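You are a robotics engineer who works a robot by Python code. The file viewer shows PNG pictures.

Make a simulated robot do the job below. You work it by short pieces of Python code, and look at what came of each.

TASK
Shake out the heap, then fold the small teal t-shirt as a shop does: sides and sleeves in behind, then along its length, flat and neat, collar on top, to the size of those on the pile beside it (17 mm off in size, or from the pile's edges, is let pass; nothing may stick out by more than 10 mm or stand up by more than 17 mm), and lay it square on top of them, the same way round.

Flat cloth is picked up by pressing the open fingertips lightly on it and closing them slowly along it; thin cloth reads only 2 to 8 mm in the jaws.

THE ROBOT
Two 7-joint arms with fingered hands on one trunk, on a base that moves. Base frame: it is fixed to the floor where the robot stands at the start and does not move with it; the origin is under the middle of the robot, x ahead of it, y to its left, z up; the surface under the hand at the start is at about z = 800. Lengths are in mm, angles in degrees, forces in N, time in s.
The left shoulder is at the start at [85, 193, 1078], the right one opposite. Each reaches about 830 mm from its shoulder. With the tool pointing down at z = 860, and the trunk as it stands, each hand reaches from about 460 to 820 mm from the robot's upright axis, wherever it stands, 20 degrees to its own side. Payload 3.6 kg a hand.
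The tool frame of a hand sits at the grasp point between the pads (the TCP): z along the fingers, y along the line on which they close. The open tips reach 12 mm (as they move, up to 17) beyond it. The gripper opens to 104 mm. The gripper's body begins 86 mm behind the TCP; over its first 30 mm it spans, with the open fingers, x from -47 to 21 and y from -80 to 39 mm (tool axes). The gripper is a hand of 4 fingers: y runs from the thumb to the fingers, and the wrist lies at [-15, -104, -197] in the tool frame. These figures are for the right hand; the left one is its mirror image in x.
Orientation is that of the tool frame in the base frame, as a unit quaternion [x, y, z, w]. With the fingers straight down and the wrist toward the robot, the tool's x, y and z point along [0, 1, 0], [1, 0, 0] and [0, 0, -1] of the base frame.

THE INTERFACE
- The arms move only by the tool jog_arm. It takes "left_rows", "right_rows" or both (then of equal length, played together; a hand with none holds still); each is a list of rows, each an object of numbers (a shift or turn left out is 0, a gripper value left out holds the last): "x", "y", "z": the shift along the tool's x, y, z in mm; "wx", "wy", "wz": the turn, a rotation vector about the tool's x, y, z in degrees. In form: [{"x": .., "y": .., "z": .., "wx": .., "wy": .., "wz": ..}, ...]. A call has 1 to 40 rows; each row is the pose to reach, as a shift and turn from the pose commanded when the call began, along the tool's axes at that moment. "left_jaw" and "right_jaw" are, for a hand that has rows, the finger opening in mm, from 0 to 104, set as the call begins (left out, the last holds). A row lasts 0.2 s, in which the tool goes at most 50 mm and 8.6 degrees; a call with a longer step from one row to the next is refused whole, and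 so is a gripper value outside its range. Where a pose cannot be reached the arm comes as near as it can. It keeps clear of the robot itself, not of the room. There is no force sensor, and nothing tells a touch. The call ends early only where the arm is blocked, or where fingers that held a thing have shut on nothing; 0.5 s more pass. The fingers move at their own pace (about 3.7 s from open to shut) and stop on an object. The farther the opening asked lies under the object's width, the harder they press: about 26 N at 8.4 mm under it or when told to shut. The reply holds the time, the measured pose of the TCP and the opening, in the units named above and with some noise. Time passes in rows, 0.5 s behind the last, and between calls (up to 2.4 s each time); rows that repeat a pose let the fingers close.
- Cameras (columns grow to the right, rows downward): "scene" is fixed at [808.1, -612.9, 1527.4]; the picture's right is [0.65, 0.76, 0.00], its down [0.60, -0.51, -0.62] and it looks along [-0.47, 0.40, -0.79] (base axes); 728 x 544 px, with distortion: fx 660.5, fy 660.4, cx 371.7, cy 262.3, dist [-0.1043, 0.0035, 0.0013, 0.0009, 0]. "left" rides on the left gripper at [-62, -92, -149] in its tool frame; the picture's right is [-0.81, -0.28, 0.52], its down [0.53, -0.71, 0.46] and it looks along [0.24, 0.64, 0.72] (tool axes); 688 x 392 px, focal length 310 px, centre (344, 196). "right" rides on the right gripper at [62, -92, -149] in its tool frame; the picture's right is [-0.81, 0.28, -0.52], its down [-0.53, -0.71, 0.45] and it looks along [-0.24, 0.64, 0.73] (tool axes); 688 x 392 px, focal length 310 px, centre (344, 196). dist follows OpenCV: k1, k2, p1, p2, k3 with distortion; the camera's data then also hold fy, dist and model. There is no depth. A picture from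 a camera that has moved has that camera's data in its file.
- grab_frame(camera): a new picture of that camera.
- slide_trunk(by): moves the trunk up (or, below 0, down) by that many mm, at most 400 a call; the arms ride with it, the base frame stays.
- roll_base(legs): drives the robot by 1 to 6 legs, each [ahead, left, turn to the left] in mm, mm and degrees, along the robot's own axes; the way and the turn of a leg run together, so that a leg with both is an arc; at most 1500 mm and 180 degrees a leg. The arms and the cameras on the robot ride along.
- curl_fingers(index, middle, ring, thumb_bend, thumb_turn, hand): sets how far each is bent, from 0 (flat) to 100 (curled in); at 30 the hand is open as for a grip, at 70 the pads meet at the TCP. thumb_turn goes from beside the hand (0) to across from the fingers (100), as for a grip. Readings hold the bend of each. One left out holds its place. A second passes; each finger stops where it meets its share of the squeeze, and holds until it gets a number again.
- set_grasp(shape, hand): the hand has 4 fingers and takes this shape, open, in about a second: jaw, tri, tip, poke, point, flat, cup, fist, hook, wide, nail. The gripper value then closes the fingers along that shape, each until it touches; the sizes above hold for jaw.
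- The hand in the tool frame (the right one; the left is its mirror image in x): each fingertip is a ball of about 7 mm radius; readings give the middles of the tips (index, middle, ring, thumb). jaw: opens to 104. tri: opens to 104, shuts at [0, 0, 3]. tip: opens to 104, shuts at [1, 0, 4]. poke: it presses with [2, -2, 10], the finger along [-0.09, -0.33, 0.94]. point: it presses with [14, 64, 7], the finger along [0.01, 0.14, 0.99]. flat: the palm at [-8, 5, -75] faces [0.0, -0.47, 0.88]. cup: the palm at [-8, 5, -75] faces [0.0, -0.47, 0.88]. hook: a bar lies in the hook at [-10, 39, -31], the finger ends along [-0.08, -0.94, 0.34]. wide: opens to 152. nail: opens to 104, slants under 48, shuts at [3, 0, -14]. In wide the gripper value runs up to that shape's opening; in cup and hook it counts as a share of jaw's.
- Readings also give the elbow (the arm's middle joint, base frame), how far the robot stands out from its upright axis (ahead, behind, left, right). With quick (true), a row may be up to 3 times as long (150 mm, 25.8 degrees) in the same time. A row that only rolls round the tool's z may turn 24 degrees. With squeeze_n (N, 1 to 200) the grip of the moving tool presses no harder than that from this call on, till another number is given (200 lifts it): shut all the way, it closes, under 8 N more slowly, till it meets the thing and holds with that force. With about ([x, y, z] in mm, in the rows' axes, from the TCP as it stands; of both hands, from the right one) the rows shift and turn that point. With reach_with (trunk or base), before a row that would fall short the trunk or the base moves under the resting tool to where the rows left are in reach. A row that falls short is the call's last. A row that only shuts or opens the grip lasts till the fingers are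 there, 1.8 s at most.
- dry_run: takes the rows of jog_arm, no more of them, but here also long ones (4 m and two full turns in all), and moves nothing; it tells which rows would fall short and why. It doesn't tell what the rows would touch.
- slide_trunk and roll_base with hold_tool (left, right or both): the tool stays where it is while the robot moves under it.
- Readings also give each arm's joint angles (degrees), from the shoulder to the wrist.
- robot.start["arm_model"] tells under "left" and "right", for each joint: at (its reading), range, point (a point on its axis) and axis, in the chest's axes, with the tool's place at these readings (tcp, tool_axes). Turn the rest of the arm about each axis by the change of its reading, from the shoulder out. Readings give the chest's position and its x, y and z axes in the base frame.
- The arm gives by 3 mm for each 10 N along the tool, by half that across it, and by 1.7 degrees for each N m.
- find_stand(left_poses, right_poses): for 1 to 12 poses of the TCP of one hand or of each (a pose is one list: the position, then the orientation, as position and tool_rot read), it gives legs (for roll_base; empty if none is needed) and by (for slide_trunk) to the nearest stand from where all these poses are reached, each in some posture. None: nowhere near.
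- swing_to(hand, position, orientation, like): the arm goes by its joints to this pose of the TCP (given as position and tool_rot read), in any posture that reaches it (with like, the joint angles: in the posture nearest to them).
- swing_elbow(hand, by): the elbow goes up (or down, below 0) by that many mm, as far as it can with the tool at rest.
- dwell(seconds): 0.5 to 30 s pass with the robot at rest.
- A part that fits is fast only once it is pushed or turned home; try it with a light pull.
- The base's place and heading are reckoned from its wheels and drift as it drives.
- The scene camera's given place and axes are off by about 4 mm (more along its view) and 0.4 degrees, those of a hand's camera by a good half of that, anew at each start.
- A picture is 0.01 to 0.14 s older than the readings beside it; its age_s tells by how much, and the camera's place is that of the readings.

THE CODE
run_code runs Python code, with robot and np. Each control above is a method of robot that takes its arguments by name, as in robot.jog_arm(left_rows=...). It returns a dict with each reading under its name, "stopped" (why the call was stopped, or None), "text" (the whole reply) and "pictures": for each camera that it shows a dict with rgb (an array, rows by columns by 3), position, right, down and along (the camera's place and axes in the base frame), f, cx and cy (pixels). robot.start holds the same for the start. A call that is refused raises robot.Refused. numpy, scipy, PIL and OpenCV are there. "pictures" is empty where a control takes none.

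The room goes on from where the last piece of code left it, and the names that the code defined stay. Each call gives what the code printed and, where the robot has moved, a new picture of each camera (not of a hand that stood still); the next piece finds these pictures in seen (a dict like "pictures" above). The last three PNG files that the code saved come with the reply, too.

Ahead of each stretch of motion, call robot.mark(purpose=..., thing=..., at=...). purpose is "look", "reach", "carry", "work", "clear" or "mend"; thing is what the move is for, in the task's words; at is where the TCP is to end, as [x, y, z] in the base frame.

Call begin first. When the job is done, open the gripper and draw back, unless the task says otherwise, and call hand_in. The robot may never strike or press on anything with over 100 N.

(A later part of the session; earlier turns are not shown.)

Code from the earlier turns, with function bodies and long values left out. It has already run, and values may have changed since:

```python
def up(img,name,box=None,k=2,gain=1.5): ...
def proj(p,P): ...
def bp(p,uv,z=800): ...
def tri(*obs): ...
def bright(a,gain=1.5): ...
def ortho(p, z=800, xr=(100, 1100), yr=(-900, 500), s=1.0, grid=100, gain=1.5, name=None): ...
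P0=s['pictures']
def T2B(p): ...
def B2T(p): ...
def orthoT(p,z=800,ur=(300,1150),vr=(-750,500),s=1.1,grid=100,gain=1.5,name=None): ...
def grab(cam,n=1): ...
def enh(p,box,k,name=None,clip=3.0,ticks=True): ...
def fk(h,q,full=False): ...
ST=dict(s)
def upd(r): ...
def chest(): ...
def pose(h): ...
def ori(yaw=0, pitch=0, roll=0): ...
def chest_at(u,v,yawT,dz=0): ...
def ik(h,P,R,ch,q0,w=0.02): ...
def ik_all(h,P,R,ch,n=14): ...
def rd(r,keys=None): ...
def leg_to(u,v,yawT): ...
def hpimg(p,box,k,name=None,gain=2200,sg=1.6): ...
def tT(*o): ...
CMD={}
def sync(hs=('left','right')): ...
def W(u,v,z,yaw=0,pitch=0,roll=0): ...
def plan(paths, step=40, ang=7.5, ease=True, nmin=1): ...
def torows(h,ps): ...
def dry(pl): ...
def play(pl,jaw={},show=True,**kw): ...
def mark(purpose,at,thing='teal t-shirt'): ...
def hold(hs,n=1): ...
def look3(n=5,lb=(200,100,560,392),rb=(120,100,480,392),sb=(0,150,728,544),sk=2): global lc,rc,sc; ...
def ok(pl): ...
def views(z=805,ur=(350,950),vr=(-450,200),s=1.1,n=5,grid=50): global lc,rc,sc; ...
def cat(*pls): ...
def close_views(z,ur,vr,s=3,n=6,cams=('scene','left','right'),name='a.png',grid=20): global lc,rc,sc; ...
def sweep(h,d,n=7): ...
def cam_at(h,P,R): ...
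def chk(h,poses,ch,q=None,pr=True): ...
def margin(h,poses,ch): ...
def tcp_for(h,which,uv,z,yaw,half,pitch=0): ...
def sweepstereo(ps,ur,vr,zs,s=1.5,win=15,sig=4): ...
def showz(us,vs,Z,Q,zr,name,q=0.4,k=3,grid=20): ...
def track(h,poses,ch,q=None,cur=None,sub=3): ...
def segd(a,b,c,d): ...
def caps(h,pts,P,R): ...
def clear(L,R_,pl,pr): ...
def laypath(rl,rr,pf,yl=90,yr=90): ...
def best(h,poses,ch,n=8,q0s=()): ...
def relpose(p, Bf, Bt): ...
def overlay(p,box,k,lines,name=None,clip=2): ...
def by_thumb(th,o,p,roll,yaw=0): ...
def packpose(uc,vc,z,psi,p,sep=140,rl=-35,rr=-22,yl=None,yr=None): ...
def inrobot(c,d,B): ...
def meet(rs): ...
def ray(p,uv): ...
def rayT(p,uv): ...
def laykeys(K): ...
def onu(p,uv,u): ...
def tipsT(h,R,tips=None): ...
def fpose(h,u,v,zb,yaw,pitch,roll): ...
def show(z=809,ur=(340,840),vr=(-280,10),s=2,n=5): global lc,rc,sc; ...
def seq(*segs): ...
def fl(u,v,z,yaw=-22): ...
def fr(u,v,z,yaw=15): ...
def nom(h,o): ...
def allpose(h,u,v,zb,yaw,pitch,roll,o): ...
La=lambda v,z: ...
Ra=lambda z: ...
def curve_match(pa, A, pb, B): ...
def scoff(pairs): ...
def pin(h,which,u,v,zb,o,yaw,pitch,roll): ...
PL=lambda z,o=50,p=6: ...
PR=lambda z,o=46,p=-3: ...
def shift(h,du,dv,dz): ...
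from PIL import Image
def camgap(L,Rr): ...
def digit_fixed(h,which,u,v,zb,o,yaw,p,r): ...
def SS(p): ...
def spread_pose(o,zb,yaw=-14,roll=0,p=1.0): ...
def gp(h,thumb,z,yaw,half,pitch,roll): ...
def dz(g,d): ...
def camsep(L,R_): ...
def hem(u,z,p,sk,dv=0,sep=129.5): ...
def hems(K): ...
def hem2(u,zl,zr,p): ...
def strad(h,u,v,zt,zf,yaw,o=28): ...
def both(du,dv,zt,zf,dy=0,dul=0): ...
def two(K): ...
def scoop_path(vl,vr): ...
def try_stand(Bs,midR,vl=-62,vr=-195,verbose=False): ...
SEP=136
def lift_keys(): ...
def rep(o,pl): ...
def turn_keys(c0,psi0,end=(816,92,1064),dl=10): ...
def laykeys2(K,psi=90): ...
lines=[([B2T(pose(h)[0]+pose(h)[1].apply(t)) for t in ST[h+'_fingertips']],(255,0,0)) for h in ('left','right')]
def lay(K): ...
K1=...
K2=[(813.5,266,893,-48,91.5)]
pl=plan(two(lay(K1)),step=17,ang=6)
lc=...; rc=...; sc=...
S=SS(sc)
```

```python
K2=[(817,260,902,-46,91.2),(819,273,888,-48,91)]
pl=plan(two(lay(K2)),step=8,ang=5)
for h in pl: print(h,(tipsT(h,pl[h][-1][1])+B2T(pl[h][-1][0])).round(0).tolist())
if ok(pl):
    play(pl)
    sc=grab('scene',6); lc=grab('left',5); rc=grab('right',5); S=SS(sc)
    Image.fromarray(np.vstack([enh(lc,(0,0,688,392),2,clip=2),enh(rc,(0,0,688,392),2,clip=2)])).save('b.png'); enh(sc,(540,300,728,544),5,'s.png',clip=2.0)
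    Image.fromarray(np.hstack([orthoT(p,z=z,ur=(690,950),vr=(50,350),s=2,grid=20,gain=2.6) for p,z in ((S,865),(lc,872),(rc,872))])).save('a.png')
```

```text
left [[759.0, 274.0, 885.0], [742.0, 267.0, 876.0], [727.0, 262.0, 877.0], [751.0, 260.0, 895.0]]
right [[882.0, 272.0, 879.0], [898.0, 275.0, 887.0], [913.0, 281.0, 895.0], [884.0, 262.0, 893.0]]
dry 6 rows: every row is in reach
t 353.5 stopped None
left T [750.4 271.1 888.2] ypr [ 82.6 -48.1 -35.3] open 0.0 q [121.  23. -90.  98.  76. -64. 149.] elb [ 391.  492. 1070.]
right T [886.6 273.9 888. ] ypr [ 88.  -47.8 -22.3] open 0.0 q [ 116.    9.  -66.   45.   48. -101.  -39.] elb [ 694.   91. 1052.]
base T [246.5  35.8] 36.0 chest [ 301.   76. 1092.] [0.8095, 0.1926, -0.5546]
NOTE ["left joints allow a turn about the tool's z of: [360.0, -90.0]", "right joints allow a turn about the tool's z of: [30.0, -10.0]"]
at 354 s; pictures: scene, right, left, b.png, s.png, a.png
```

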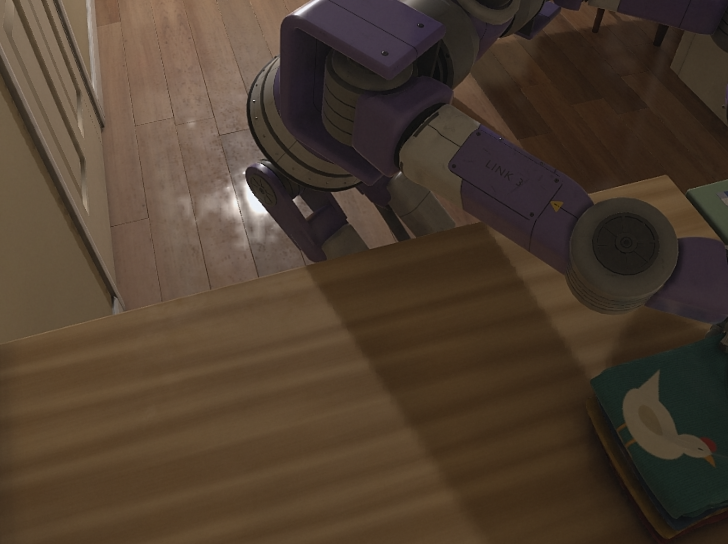

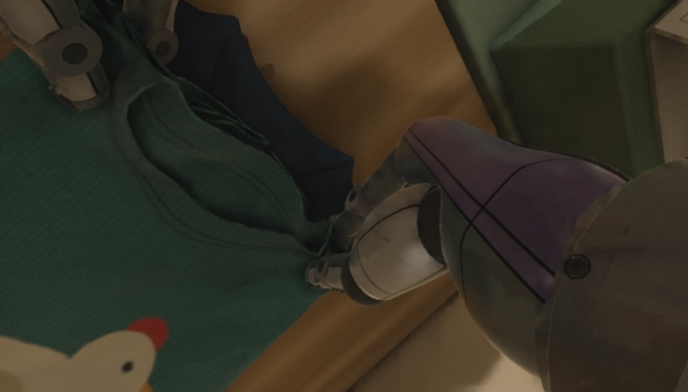

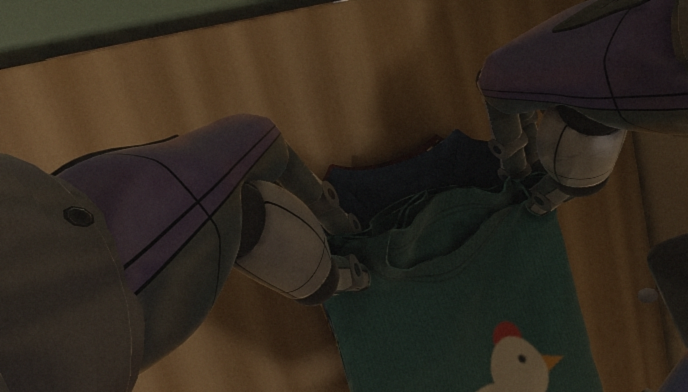

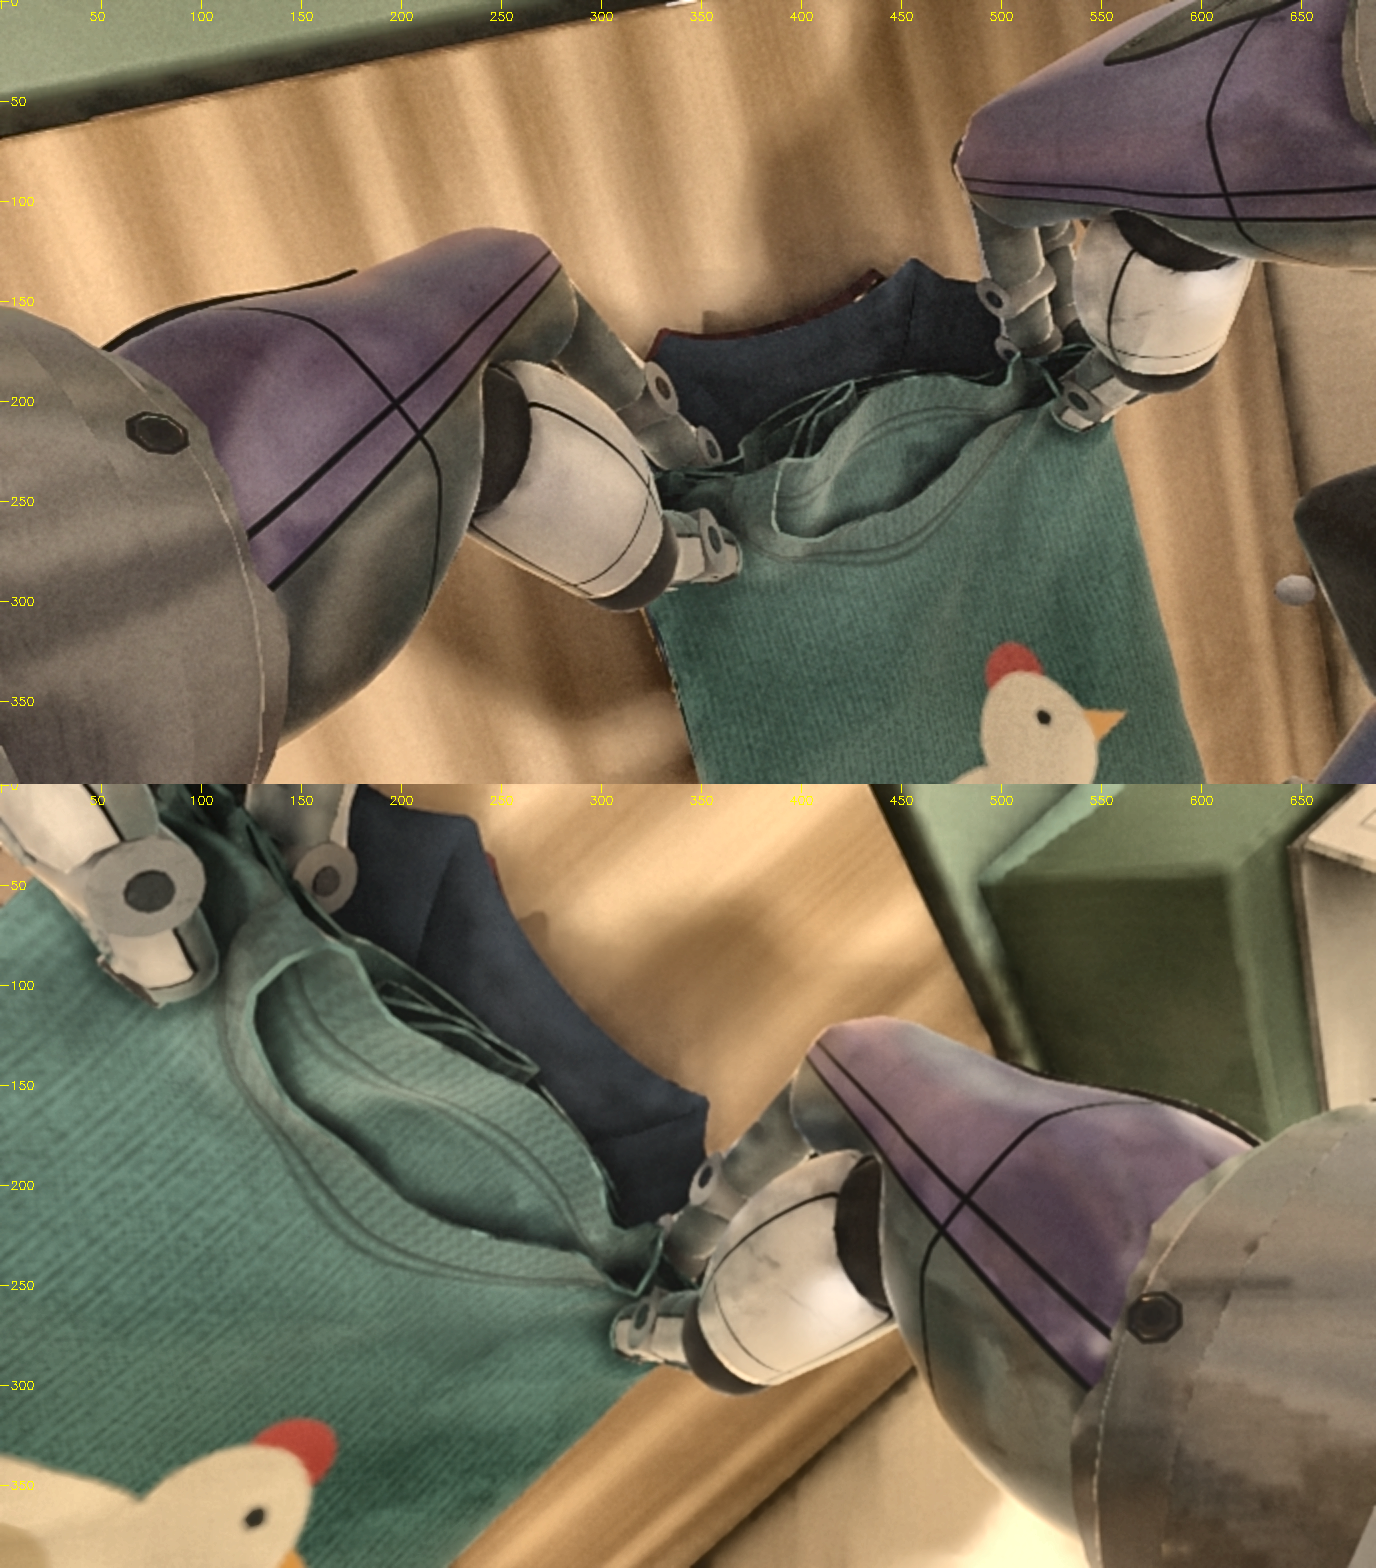

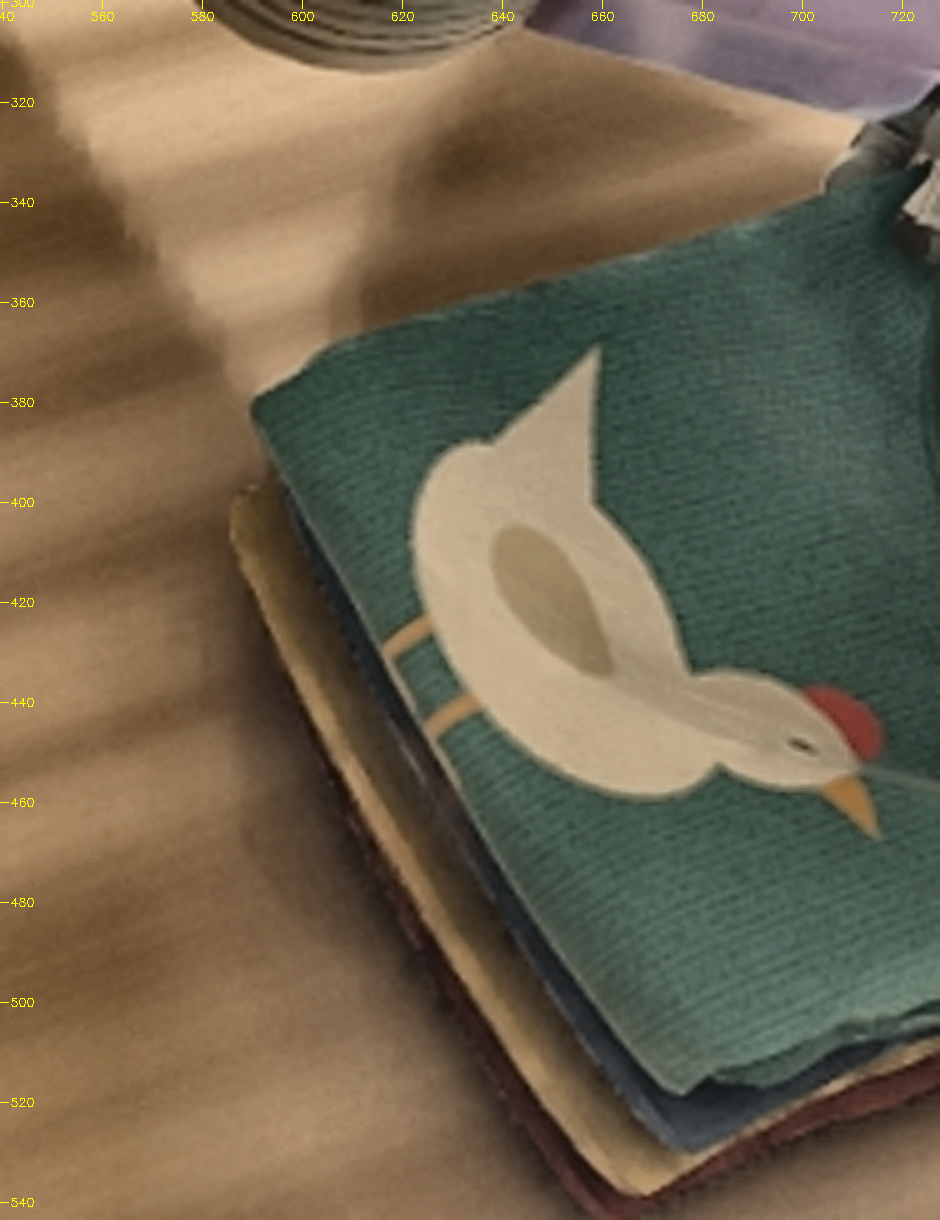

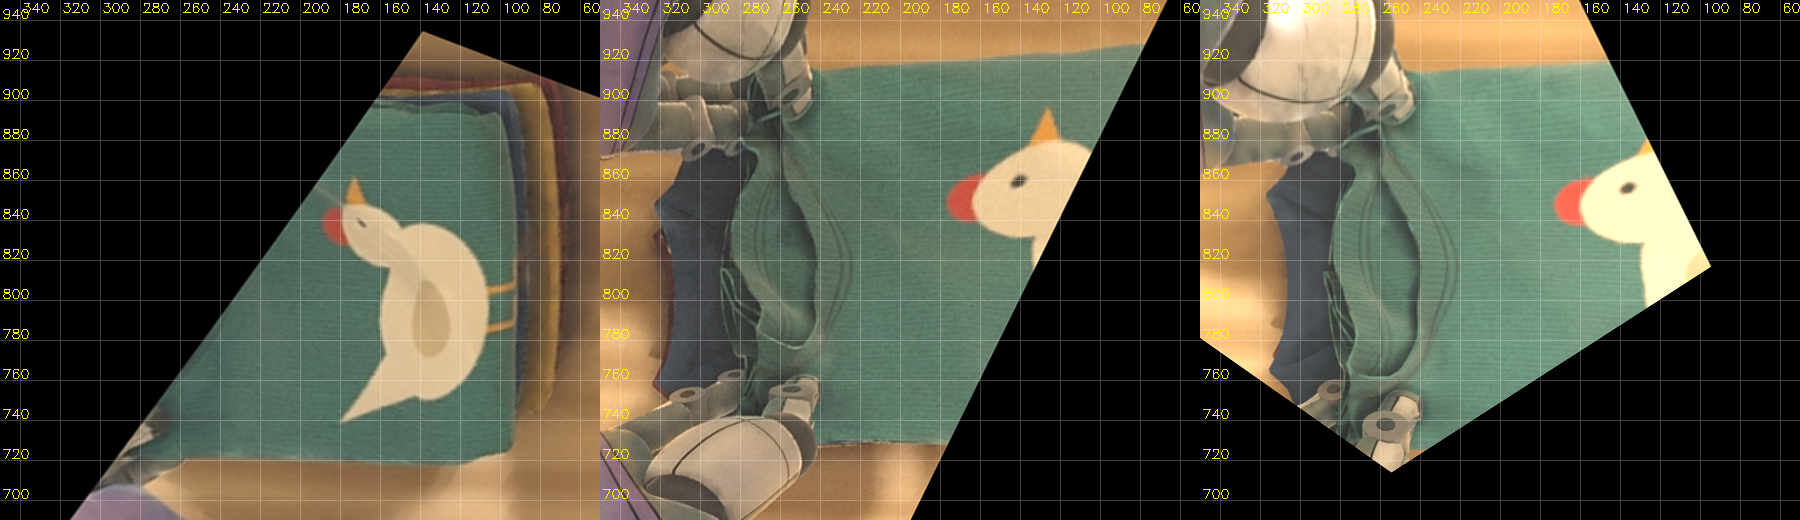

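```python
def rel(K): return [packpose(u,v,z,91,p,sep=sp,yl=83,yr=88,rr=rr) for u,v,z,p,sp,rr in K]
a1=plan(two(rel([(819,277,882,-48,SEP,-22)])),step=5,ease=False)
keep=dict(CMD); CMD.update({h:a1[h][-1] for h in a1})
a2=cat(hold(['left','right'],1),seq((two(rel([(819,273,888,-47,SEP,-23)])),dict(step=2,ease=False)),
       (two(rel([(819,292,884,-44,SEP,-25),(819,318,882,-39,SEP,-28),(818,332,893,-34,SEP,-30),(815,322,940,-24,SEP+6,-28)])),dict(step=11,ang=5))))
CMD.update(keep)
for h in a2: print(h,[(tipsT(h,p[1],nom(h,22))+B2T(p[0]))[[1,3]][:,1:].round(0).tolist() for p in a2[h][4:]])
print([camsep(a,b) for a,b in zip(a2['left'],a2['right'])])
if ok(cat(a1,a2)):
    mark('clear',a2['right'][-1][0],'folded teal t-shirt')
    play(a1,show=False)
    play(a2,{'left':22,'right':22})
    sc=grab('scene',6); lc=grab('left',5); rc=grab('right',5); S=SS(sc)
    Image.fromarray(np.vstack([enh(lc,(0,0,688,392),2,clip=2),enh(rc,(0,0,688,392),2,clip=2)])).save('b.png'); enh(sc,(540,300,728,544),5,'s.png',clip=2.0)
    Image.fromarray(np.hstack([orthoT(p,z=z,ur=(690,950),vr=(50,350),s=2,grid=20,gain=2.6) for p,z in ((S,865),(lc,868),(rc,868))])).save('a.png')
```

```text
left [[[278.0, 868.0], [257.0, 900.0]], [[284.0, 867.0], [263.0, 898.0]], [[294.0, 865.0], [273.0, 896.0]], [[305.0, 864.0], [283.0, 894.0]], [[316.0, 863.0], [292.0, 893.0]], [[327.0, 863.0], [302.0, 892.0]], [[337.0, 869.0], [311.0, 896.0]], [[341.0, 878.0], [314.0, 905.0]], [[342.0, 889.0], [313.0, 914.0]], [[341.0, 900.0], [312.0, 924.0]], [[339.0, 910.0], [309.0, 933.0]], [[336.0, 920.0], [305.0, 942.0]], [[334.0, 924.0], [303.0, 945.0]]]
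right [[[286.0, 875.0], [260.0, 900.0]], [[292.0, 874.0], [265.0, 898.0]], [[303.0, 872.0], [275.0, 896.0]], [[314.0, 872.0], [285.0, 894.0]], [[325.0, 871.0], [295.0, 893.0]], [[336.0, 872.0], [305.0, 892.0]], [[345.0, 878.0], [313.0, 896.0]], [[349.0, 888.0], [316.0, 904.0]], [[349.0, 899.0], [316.0, 914.0]], [[348.0, 910.0], [314.0, 923.0]], [[345.0, 920.0], [311.0, 933.0]], [[342.0, 930.0], [307.0, 942.0]], [[340.0, 934.0], [305.0, 945.0]]]
[66, 65, 65, 65, 65, 66, 66, 66, 67, 68, 69, 71, 72, 73, 74, 75, 76]
dry 19 rows: every row is in reach
NOTE ["left joints allow a turn about the tool's z of: [360.0, -100.0]", "right joints allow a turn about the tool's z of: [30.0, -10.0]"]
t 362.0 stopped None
left T [743.1 319.9 940.7] ypr [ 82.8 -24.  -35.2] open 22.4 q [133.  22. -93. 103.  67. -78. 150.] elb [ 391.  488. 1128.]
right T [885.6 322.9 940.2] ypr [ 88.1 -24.  -28.1] open 22.2 q [115.  18. -58.  66.  50. -92. -30.] elb [ 716.   47. 1049.]
base T [246.5  35.8] 36.0 chest [ 301.   76. 1092.] [0.8092, 0.1926, -0.5551]
NOTE ["left joints allow a turn about the tool's z of: [360.0, -90.0]", "right joints allow a turn about the tool's z of: [30.0, -30.0]"]
at 362 s; pictures: scene, right, left, b.png, s.png, a.png
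```

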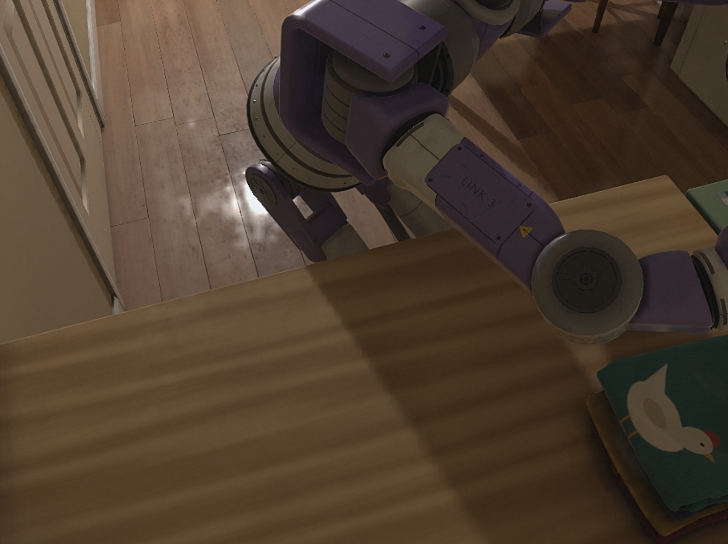

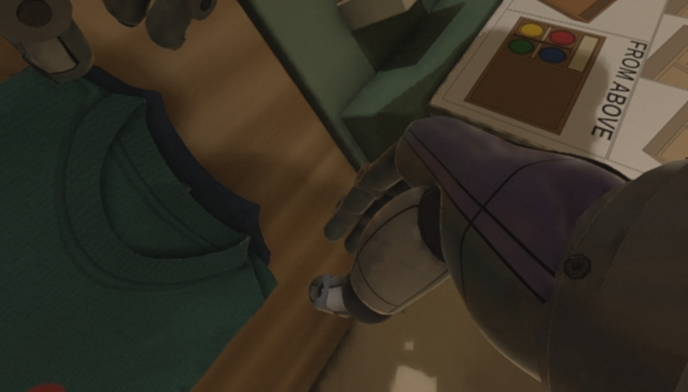

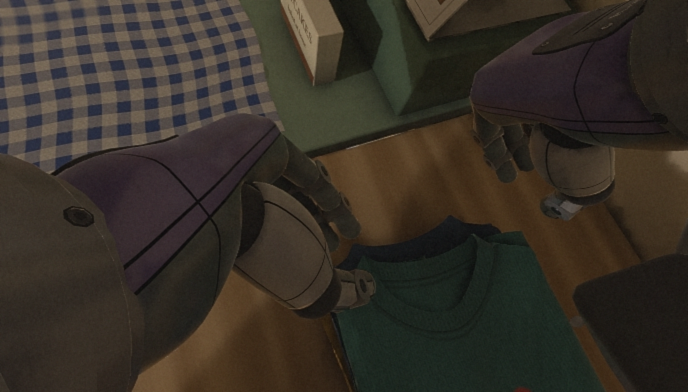

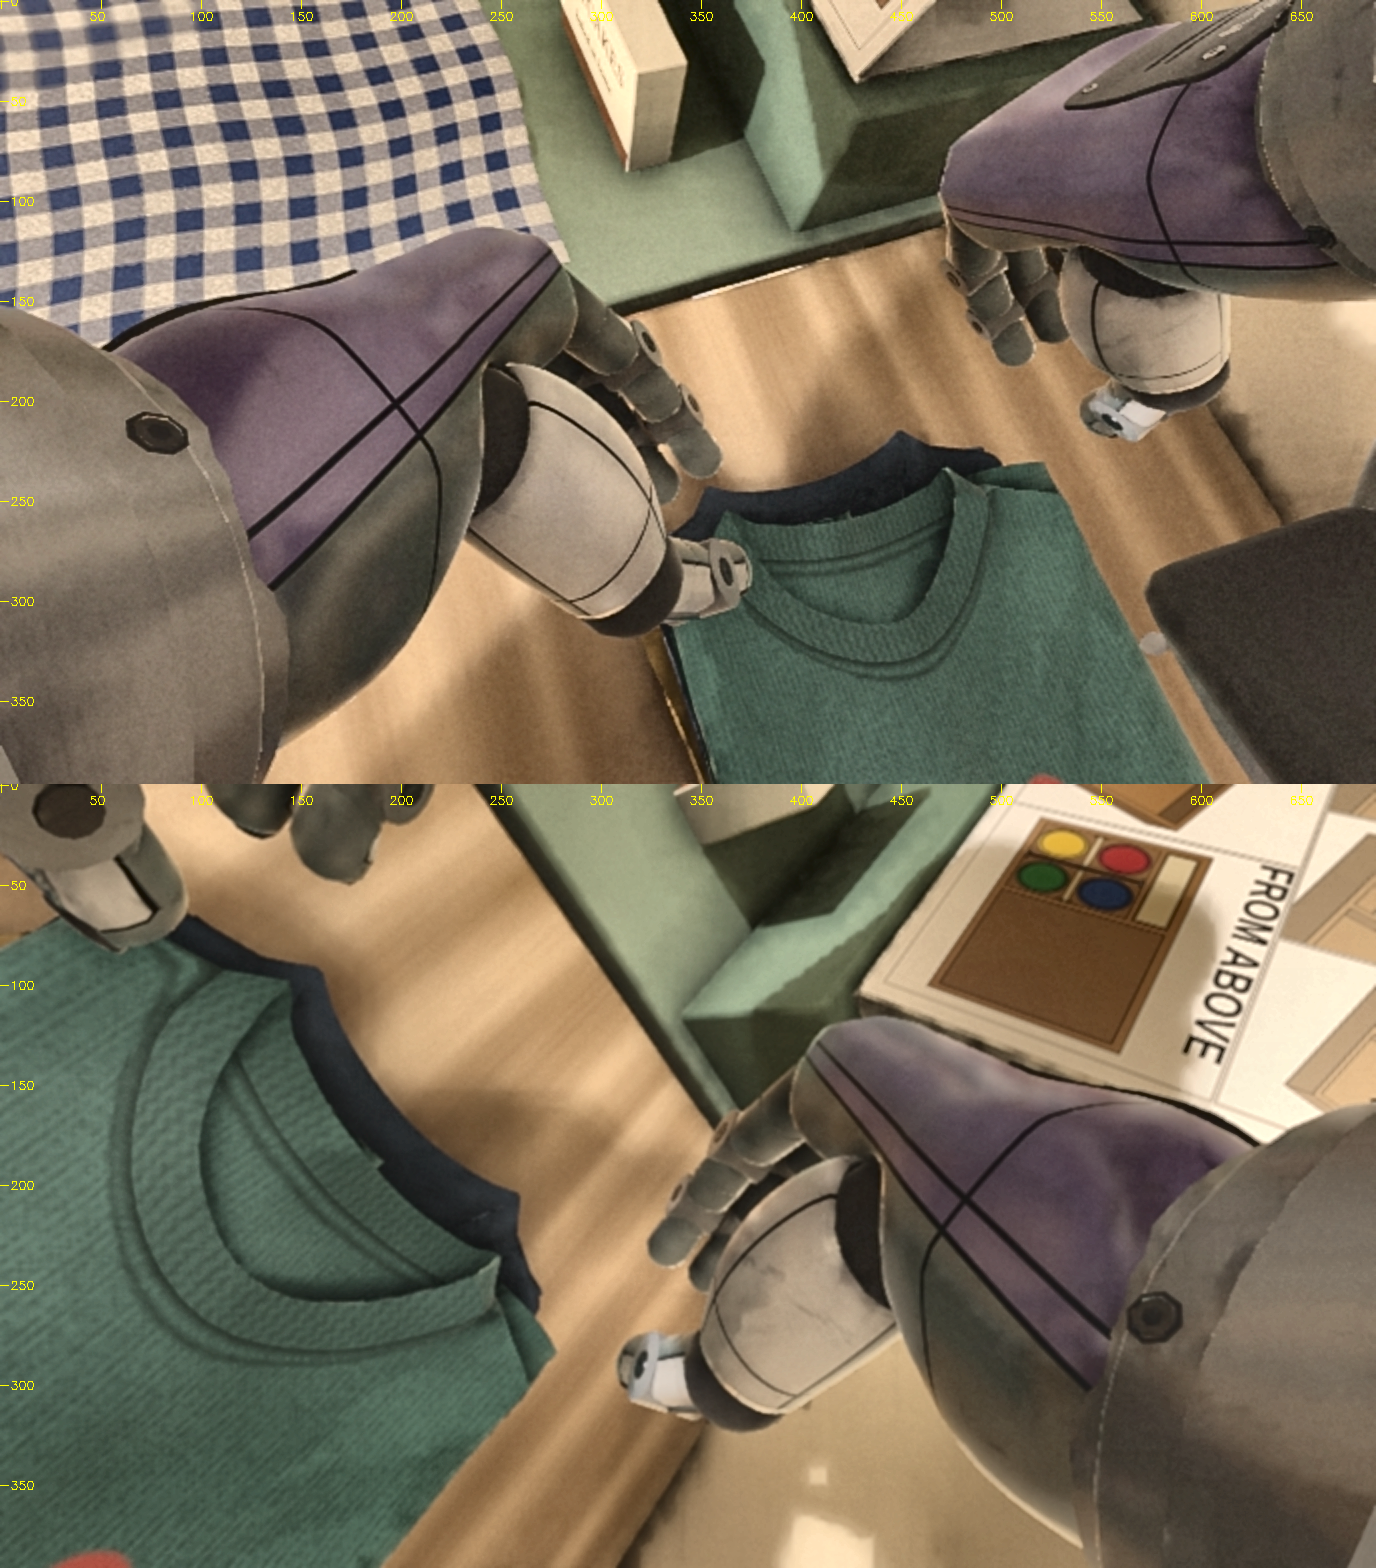

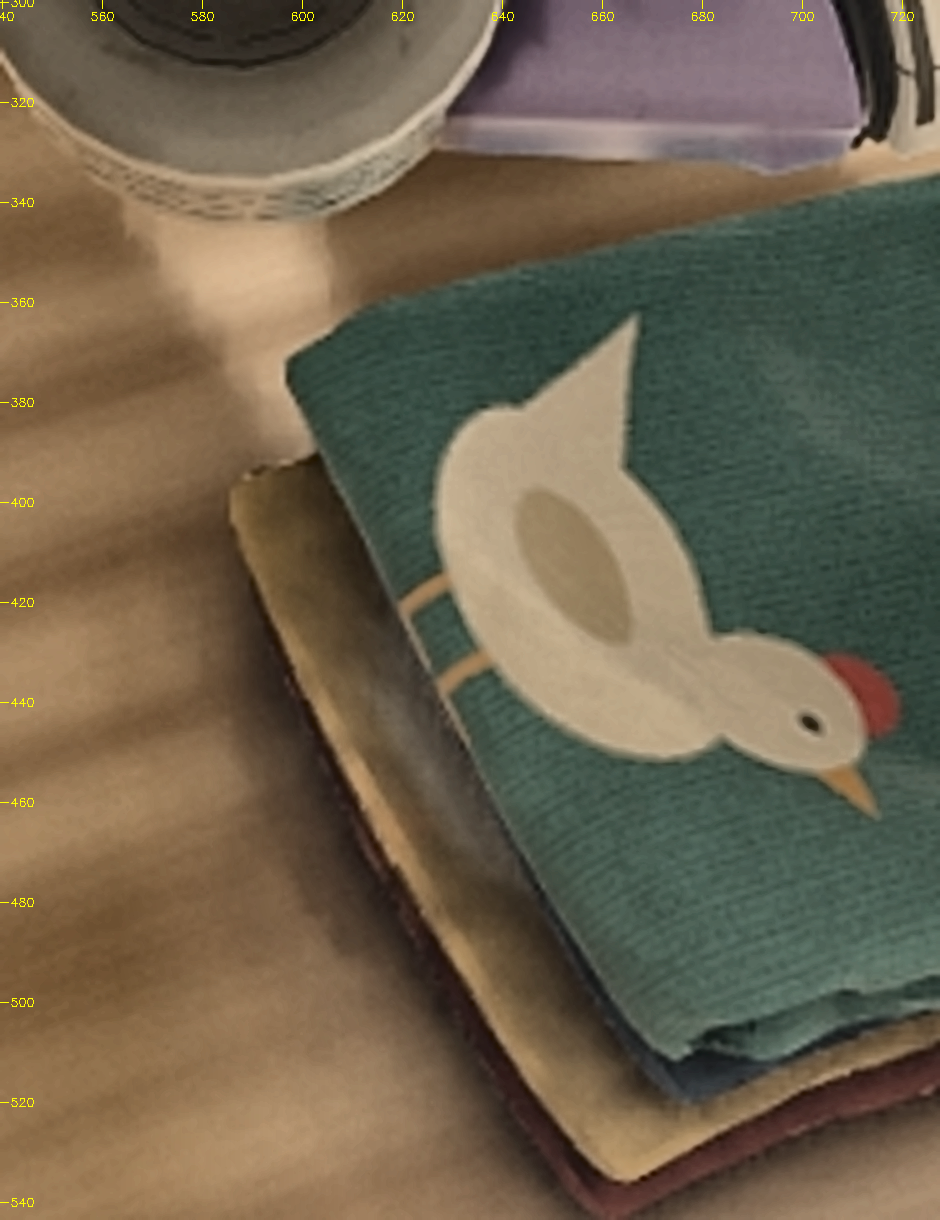

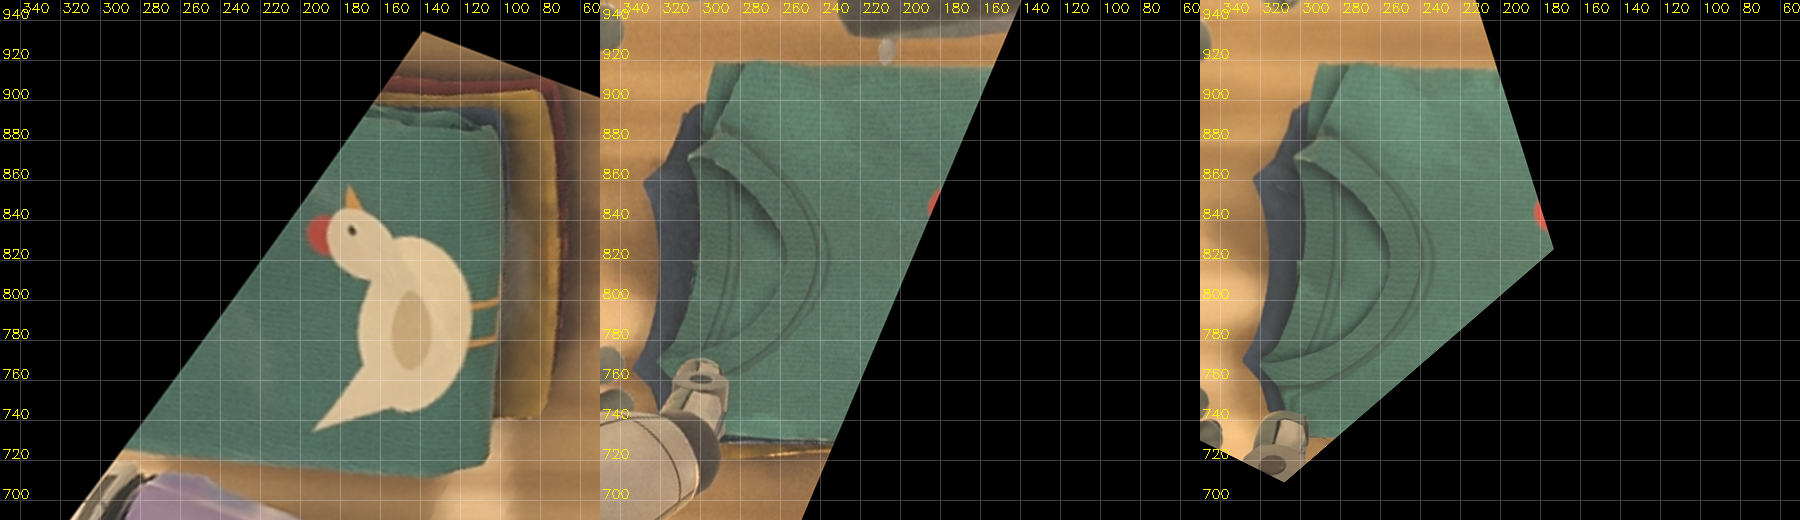

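```python
enh(lc,(310,190,620,392),5,'l.png'); enh(rc,(0,50,310,392),4,'r.png')
print('blue far neck',tT((lc,(450,215)),(rc,(258,204))))
print('blue near neck',tT((lc,(352,244)),(rc,(159,92))))
print('blue far shoulder',tT((lc,(497,229)),(rc,(270,259))))
print('teal near neck',tT((lc,(363,256)),(rc,(145,99))))
print('teal far neck',tT((lc,(473,233)),(rc,(249,235))))
print('teal far hem corner',tT((lc,(521,231)),(rc,(277,284))))
print('teal far shoulder',tT((lc,(528,246)),(rc,(266,298))))
print('flap corner',tT((lc,(425,256)),(rc,(191,190))))
print('comb top',tT((lc,(523,387)),(rc,(53,383)),(S,(717,436))))
Image.fromarray(np.hstack([enh(P0 if 'rgb' in P0 else P0['scene'],(560,320,728,544),4,clip=2),enh(sc,(560,320,728,544),4,clip=2)])).save('s.png')
```

```text
blue far neck (array([872.8, 329.4, 844. ]), array([1.5, 1.5]))
blue near neck (array([771.6, 336.4, 837.1]), array([0.8, 0.8]))
blue far shoulder (array([907.2, 301.6, 854.3]), array([0.1, 0.1]))
teal near neck (array([768.5, 320.5, 872.1]), array([0.5, 0.5]))
teal far neck (array([875.3, 305.3, 862. ]), array([1.4, 1.4]))
teal far hem corner (array([931.5, 291. , 851.8]), array([0.9, 0.9]))
teal far shoulder (array([925.3, 276.9, 858.7]), array([0.2, 0.2]))
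flap corner (array([822.2, 302.1, 863. ]), array([1., 1.]))
comb top (array([838.9, 188.8, 880.3]), array([5.2, 1.7, 3.7]))
at 362 s; pictures: l.png, r.png, s.png
```

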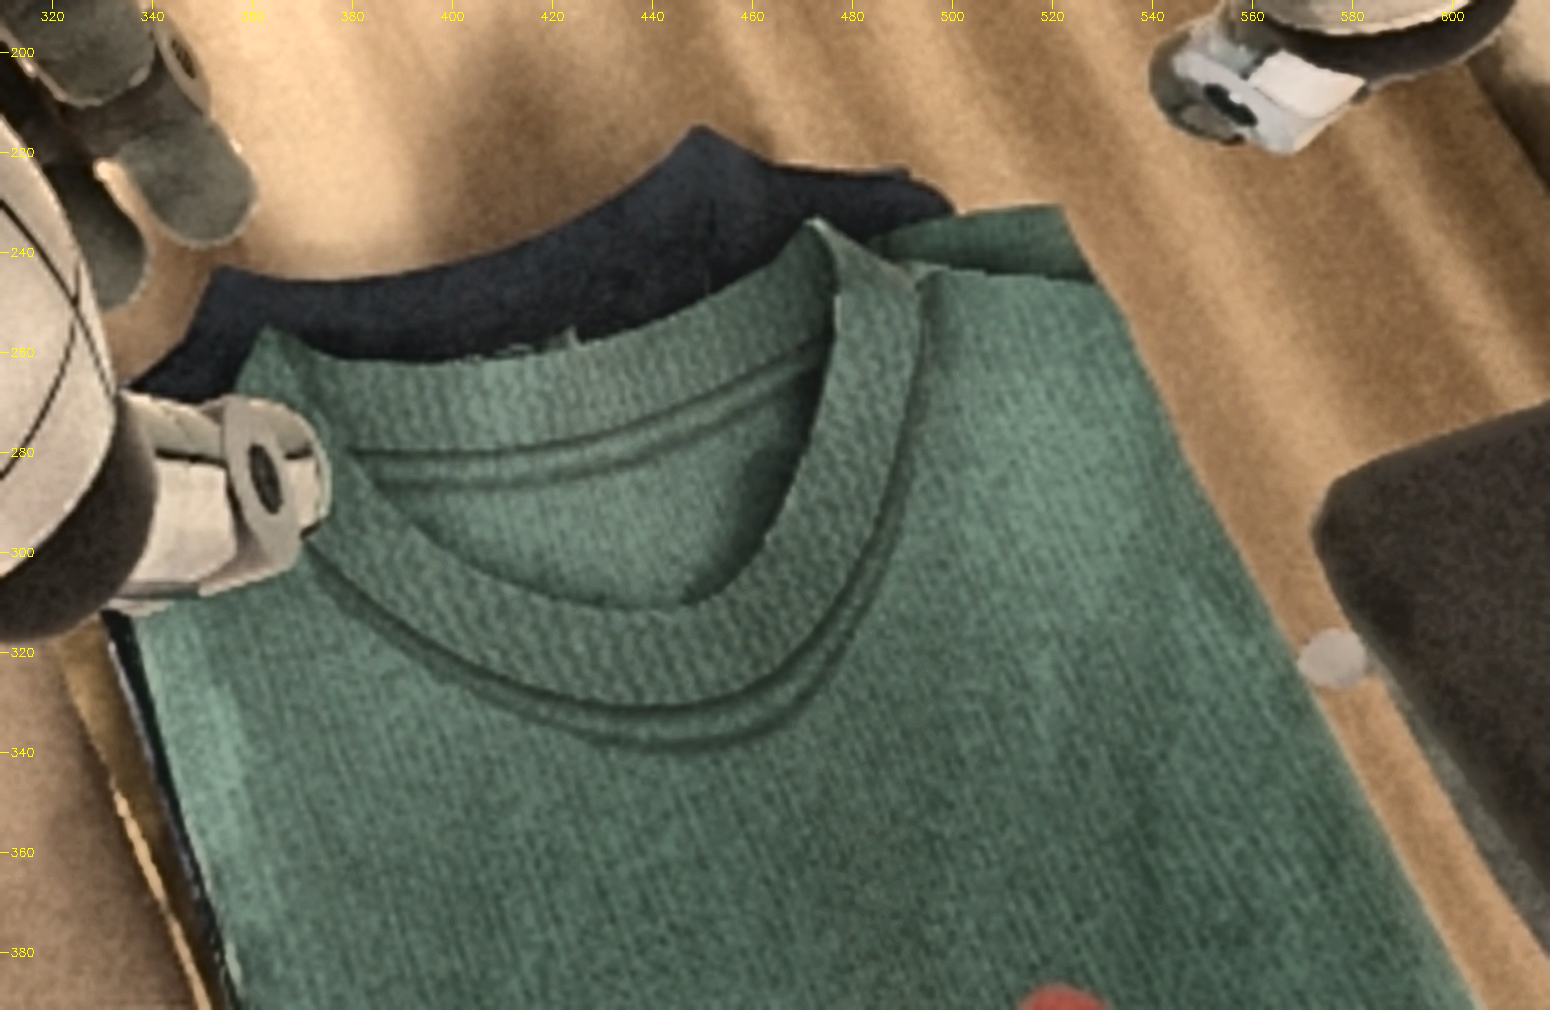

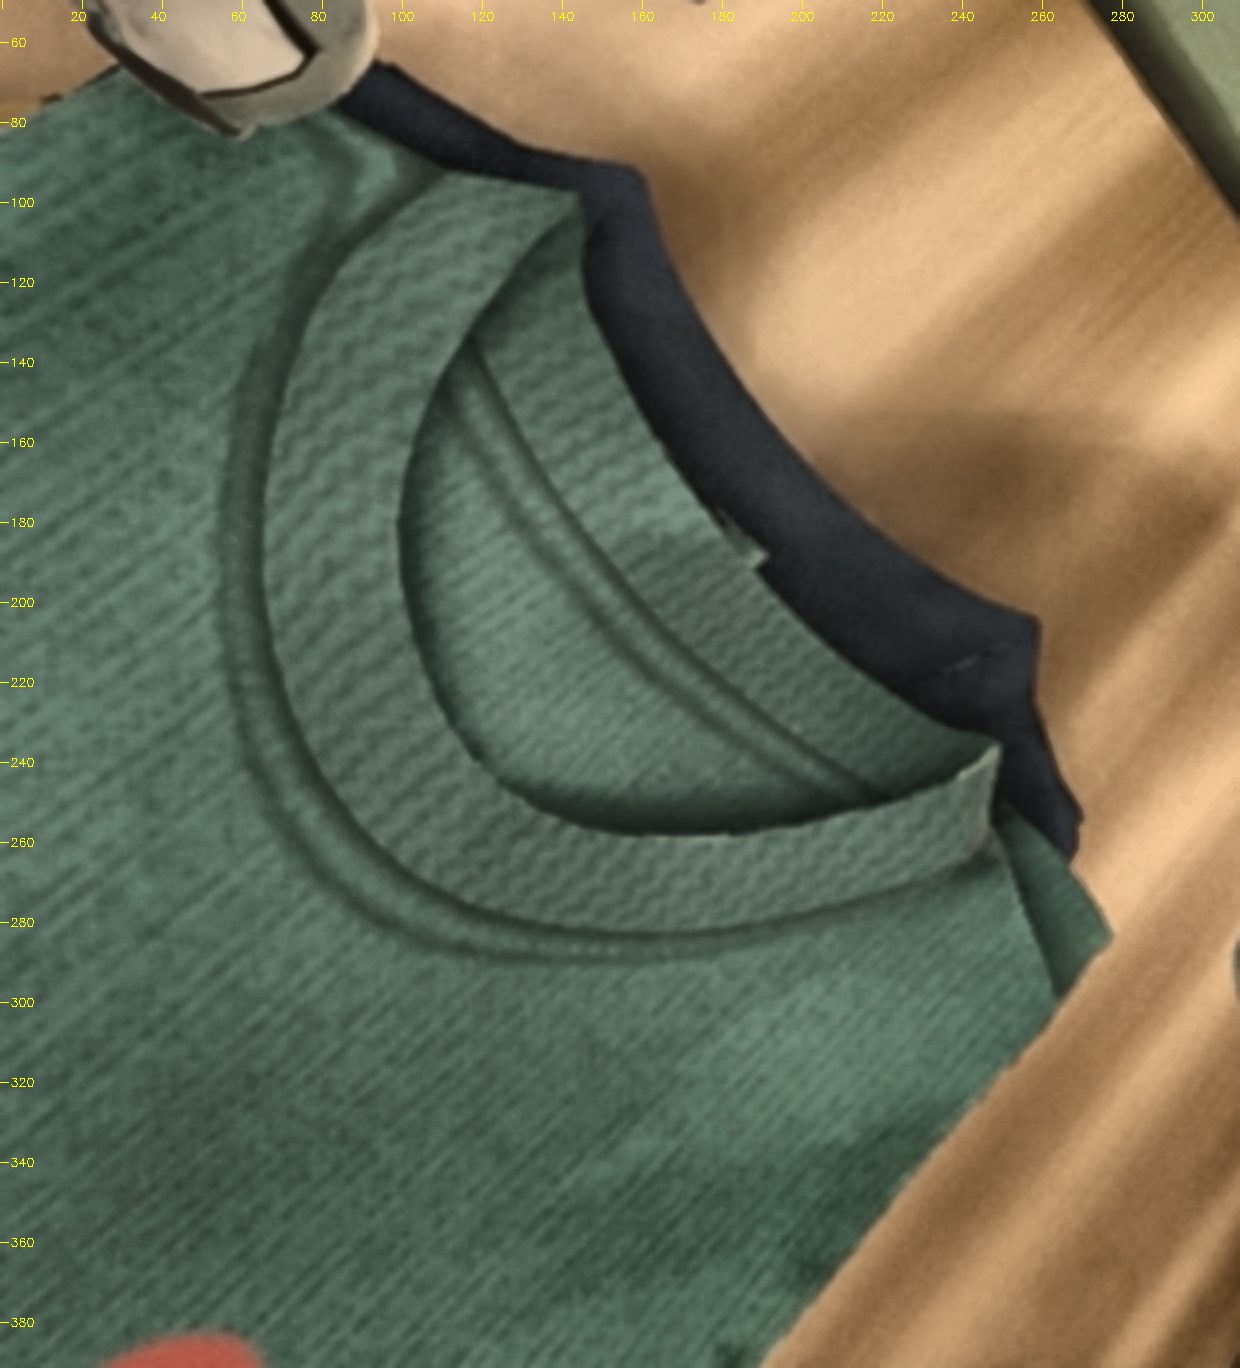

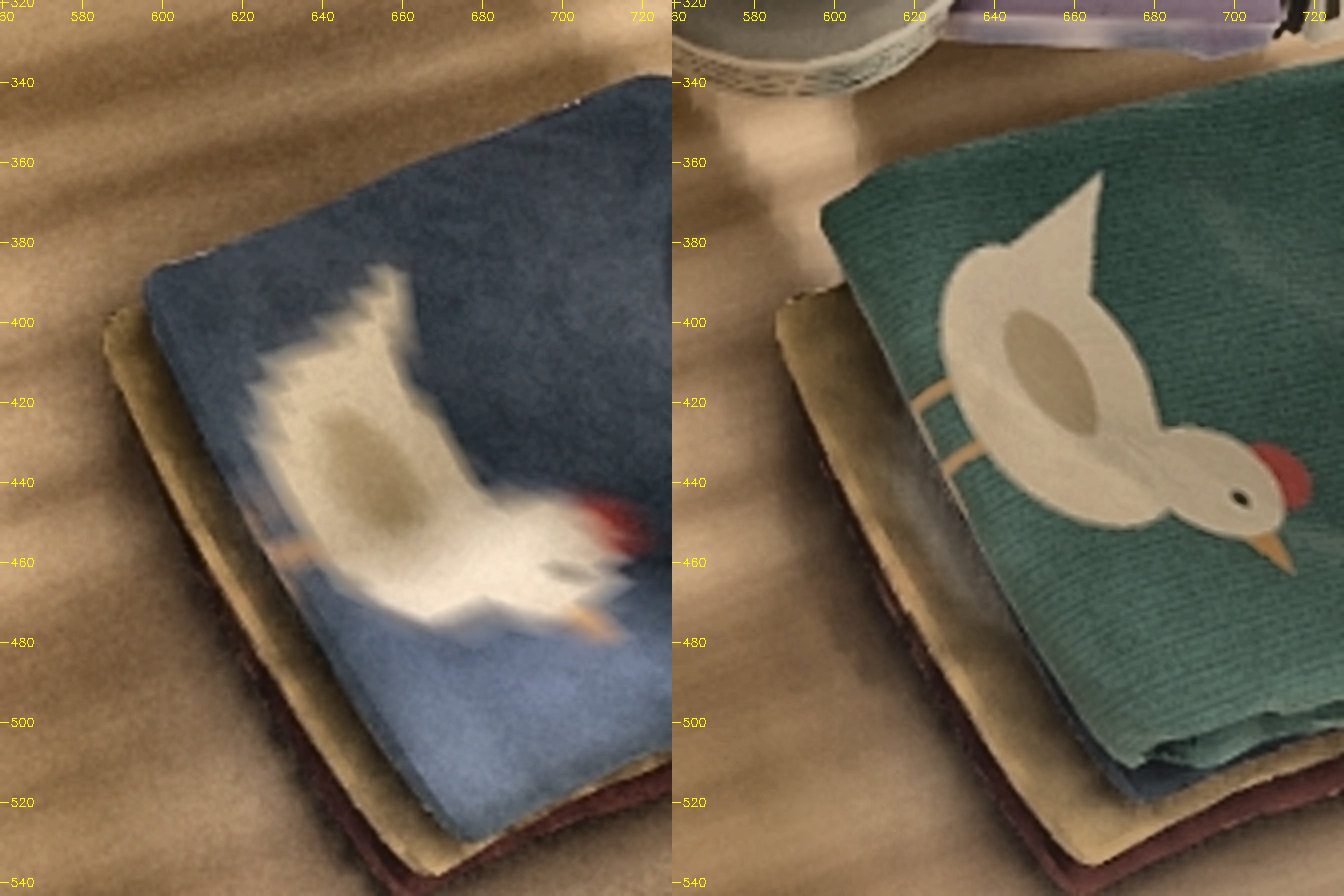

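```python
def midpose(h,u,v,z,o,yaw,p,roll):
    t=tipsT(h,ori(yaw,p,roll),nom(h,o)); m=t[:2].mean(0)
    return W(u-m[0],v-m[1],z-m[2],yaw,p,roll)
OL=70
Lk=[W(755,330,935,85,-30,-22),midpose('left',773,358,880,OL,87,-38,-8),midpose('left',773,354,846.5,OL,87,-38,-6)]
Rk=[W(884,255,950,88,-14,-22),W(878,170,950,88,-2,-14),W(872,150,945,88,0,-12)]
pl=plan({'left':Lk,'right':Rk},step=26,ang=6)
keep=dict(CMD); CMD.update({h:pl[h][-1] for h in pl})
push=plan({'left':[midpose('left',771.6,341,846.5,OL,87,-38,-6),midpose('left',763.6,325,846.5,OL,89,-38,-6)]},step=5,ease=False)
CMD.update(keep)
print([camsep(a,b) for a,b in zip(pl['left'],pl['right'])])
o={h:track(h,pl[h],chest_at(246.5,35.8,36),cur=CMD[h],sub=2) for h in pl}; print([round(clear(a[3],b[3],pa,pb)) for a,b,pa,pb in zip(o['left'],o['right'],pl['left'],pl['right'])])
for p in (pl['left'][-1],push['left'][-1]): print((tipsT('left',p[1],nom('left',OL))+B2T(p[0])).round(0).tolist())
if ok(cat(pl,{'left':push['left'],'right':[pl['right'][-1]]*len(push['left'])})):
    mark('mend',push['left'][-1][0],'pile: nudge the blue shirt back square')
    play(pl,{'left':OL,'right':40})
    sc=grab('scene',6); lc=grab('left',5); rc=grab('right',5); S=SS(sc)
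    Image.fromarray(np.vstack([enh(lc,(0,0,688,392),2,clip=2),enh(rc,(0,0,688,392),2,clip=2)])).save('b.png')
    Image.fromarray(np.hstack([orthoT(p,z=z,ur=(690,950),vr=(50,370),s=2,grid=20,gain=2.6) for p,z in ((S,865),(lc,845),(rc,875))])).save('a.png')
```

```text
[79, 98, 127, 161, 195, 230, 267, 282, 287]
[29, 43, 67, 82, 95, 113, 136, 146, 148]
[[781.0, 354.0, 847.0], [765.0, 354.0, 846.0], [748.0, 356.0, 848.0], [772.0, 288.0, 900.0]]
[[772.0, 325.0, 847.0], [755.0, 325.0, 846.0], [738.0, 326.0, 848.0], [765.0, 259.0, 900.0]]
dry 16 rows: every row is in reach
t 364.3 stopped None
left T [772.6 322.6 876.3] ypr [ 86.9 -38.1  -6.2] open 69.1 q [126.   5. -91.  60.  92. -85. 109.] elb [ 456.  426. 1091.]
right T [870.8 149.9 945.5] ypr [ 87.9   0.2 -12.2] open 39.5 q [ 90.  55. -31.  99.  78. -83. -25.] elb [ 713. -170.  997.]
base T [246.5  35.8] 36.0 chest [ 301.   76. 1092.] [0.8094, 0.1927, -0.5547]
NOTE ["left joints allow a turn about the tool's z of: [150.0, -20.0]", "right joints allow a turn about the tool's z of: [180.0, -150.0]"]
at 364 s; pictures: scene, right, left, b.png, a.png
```

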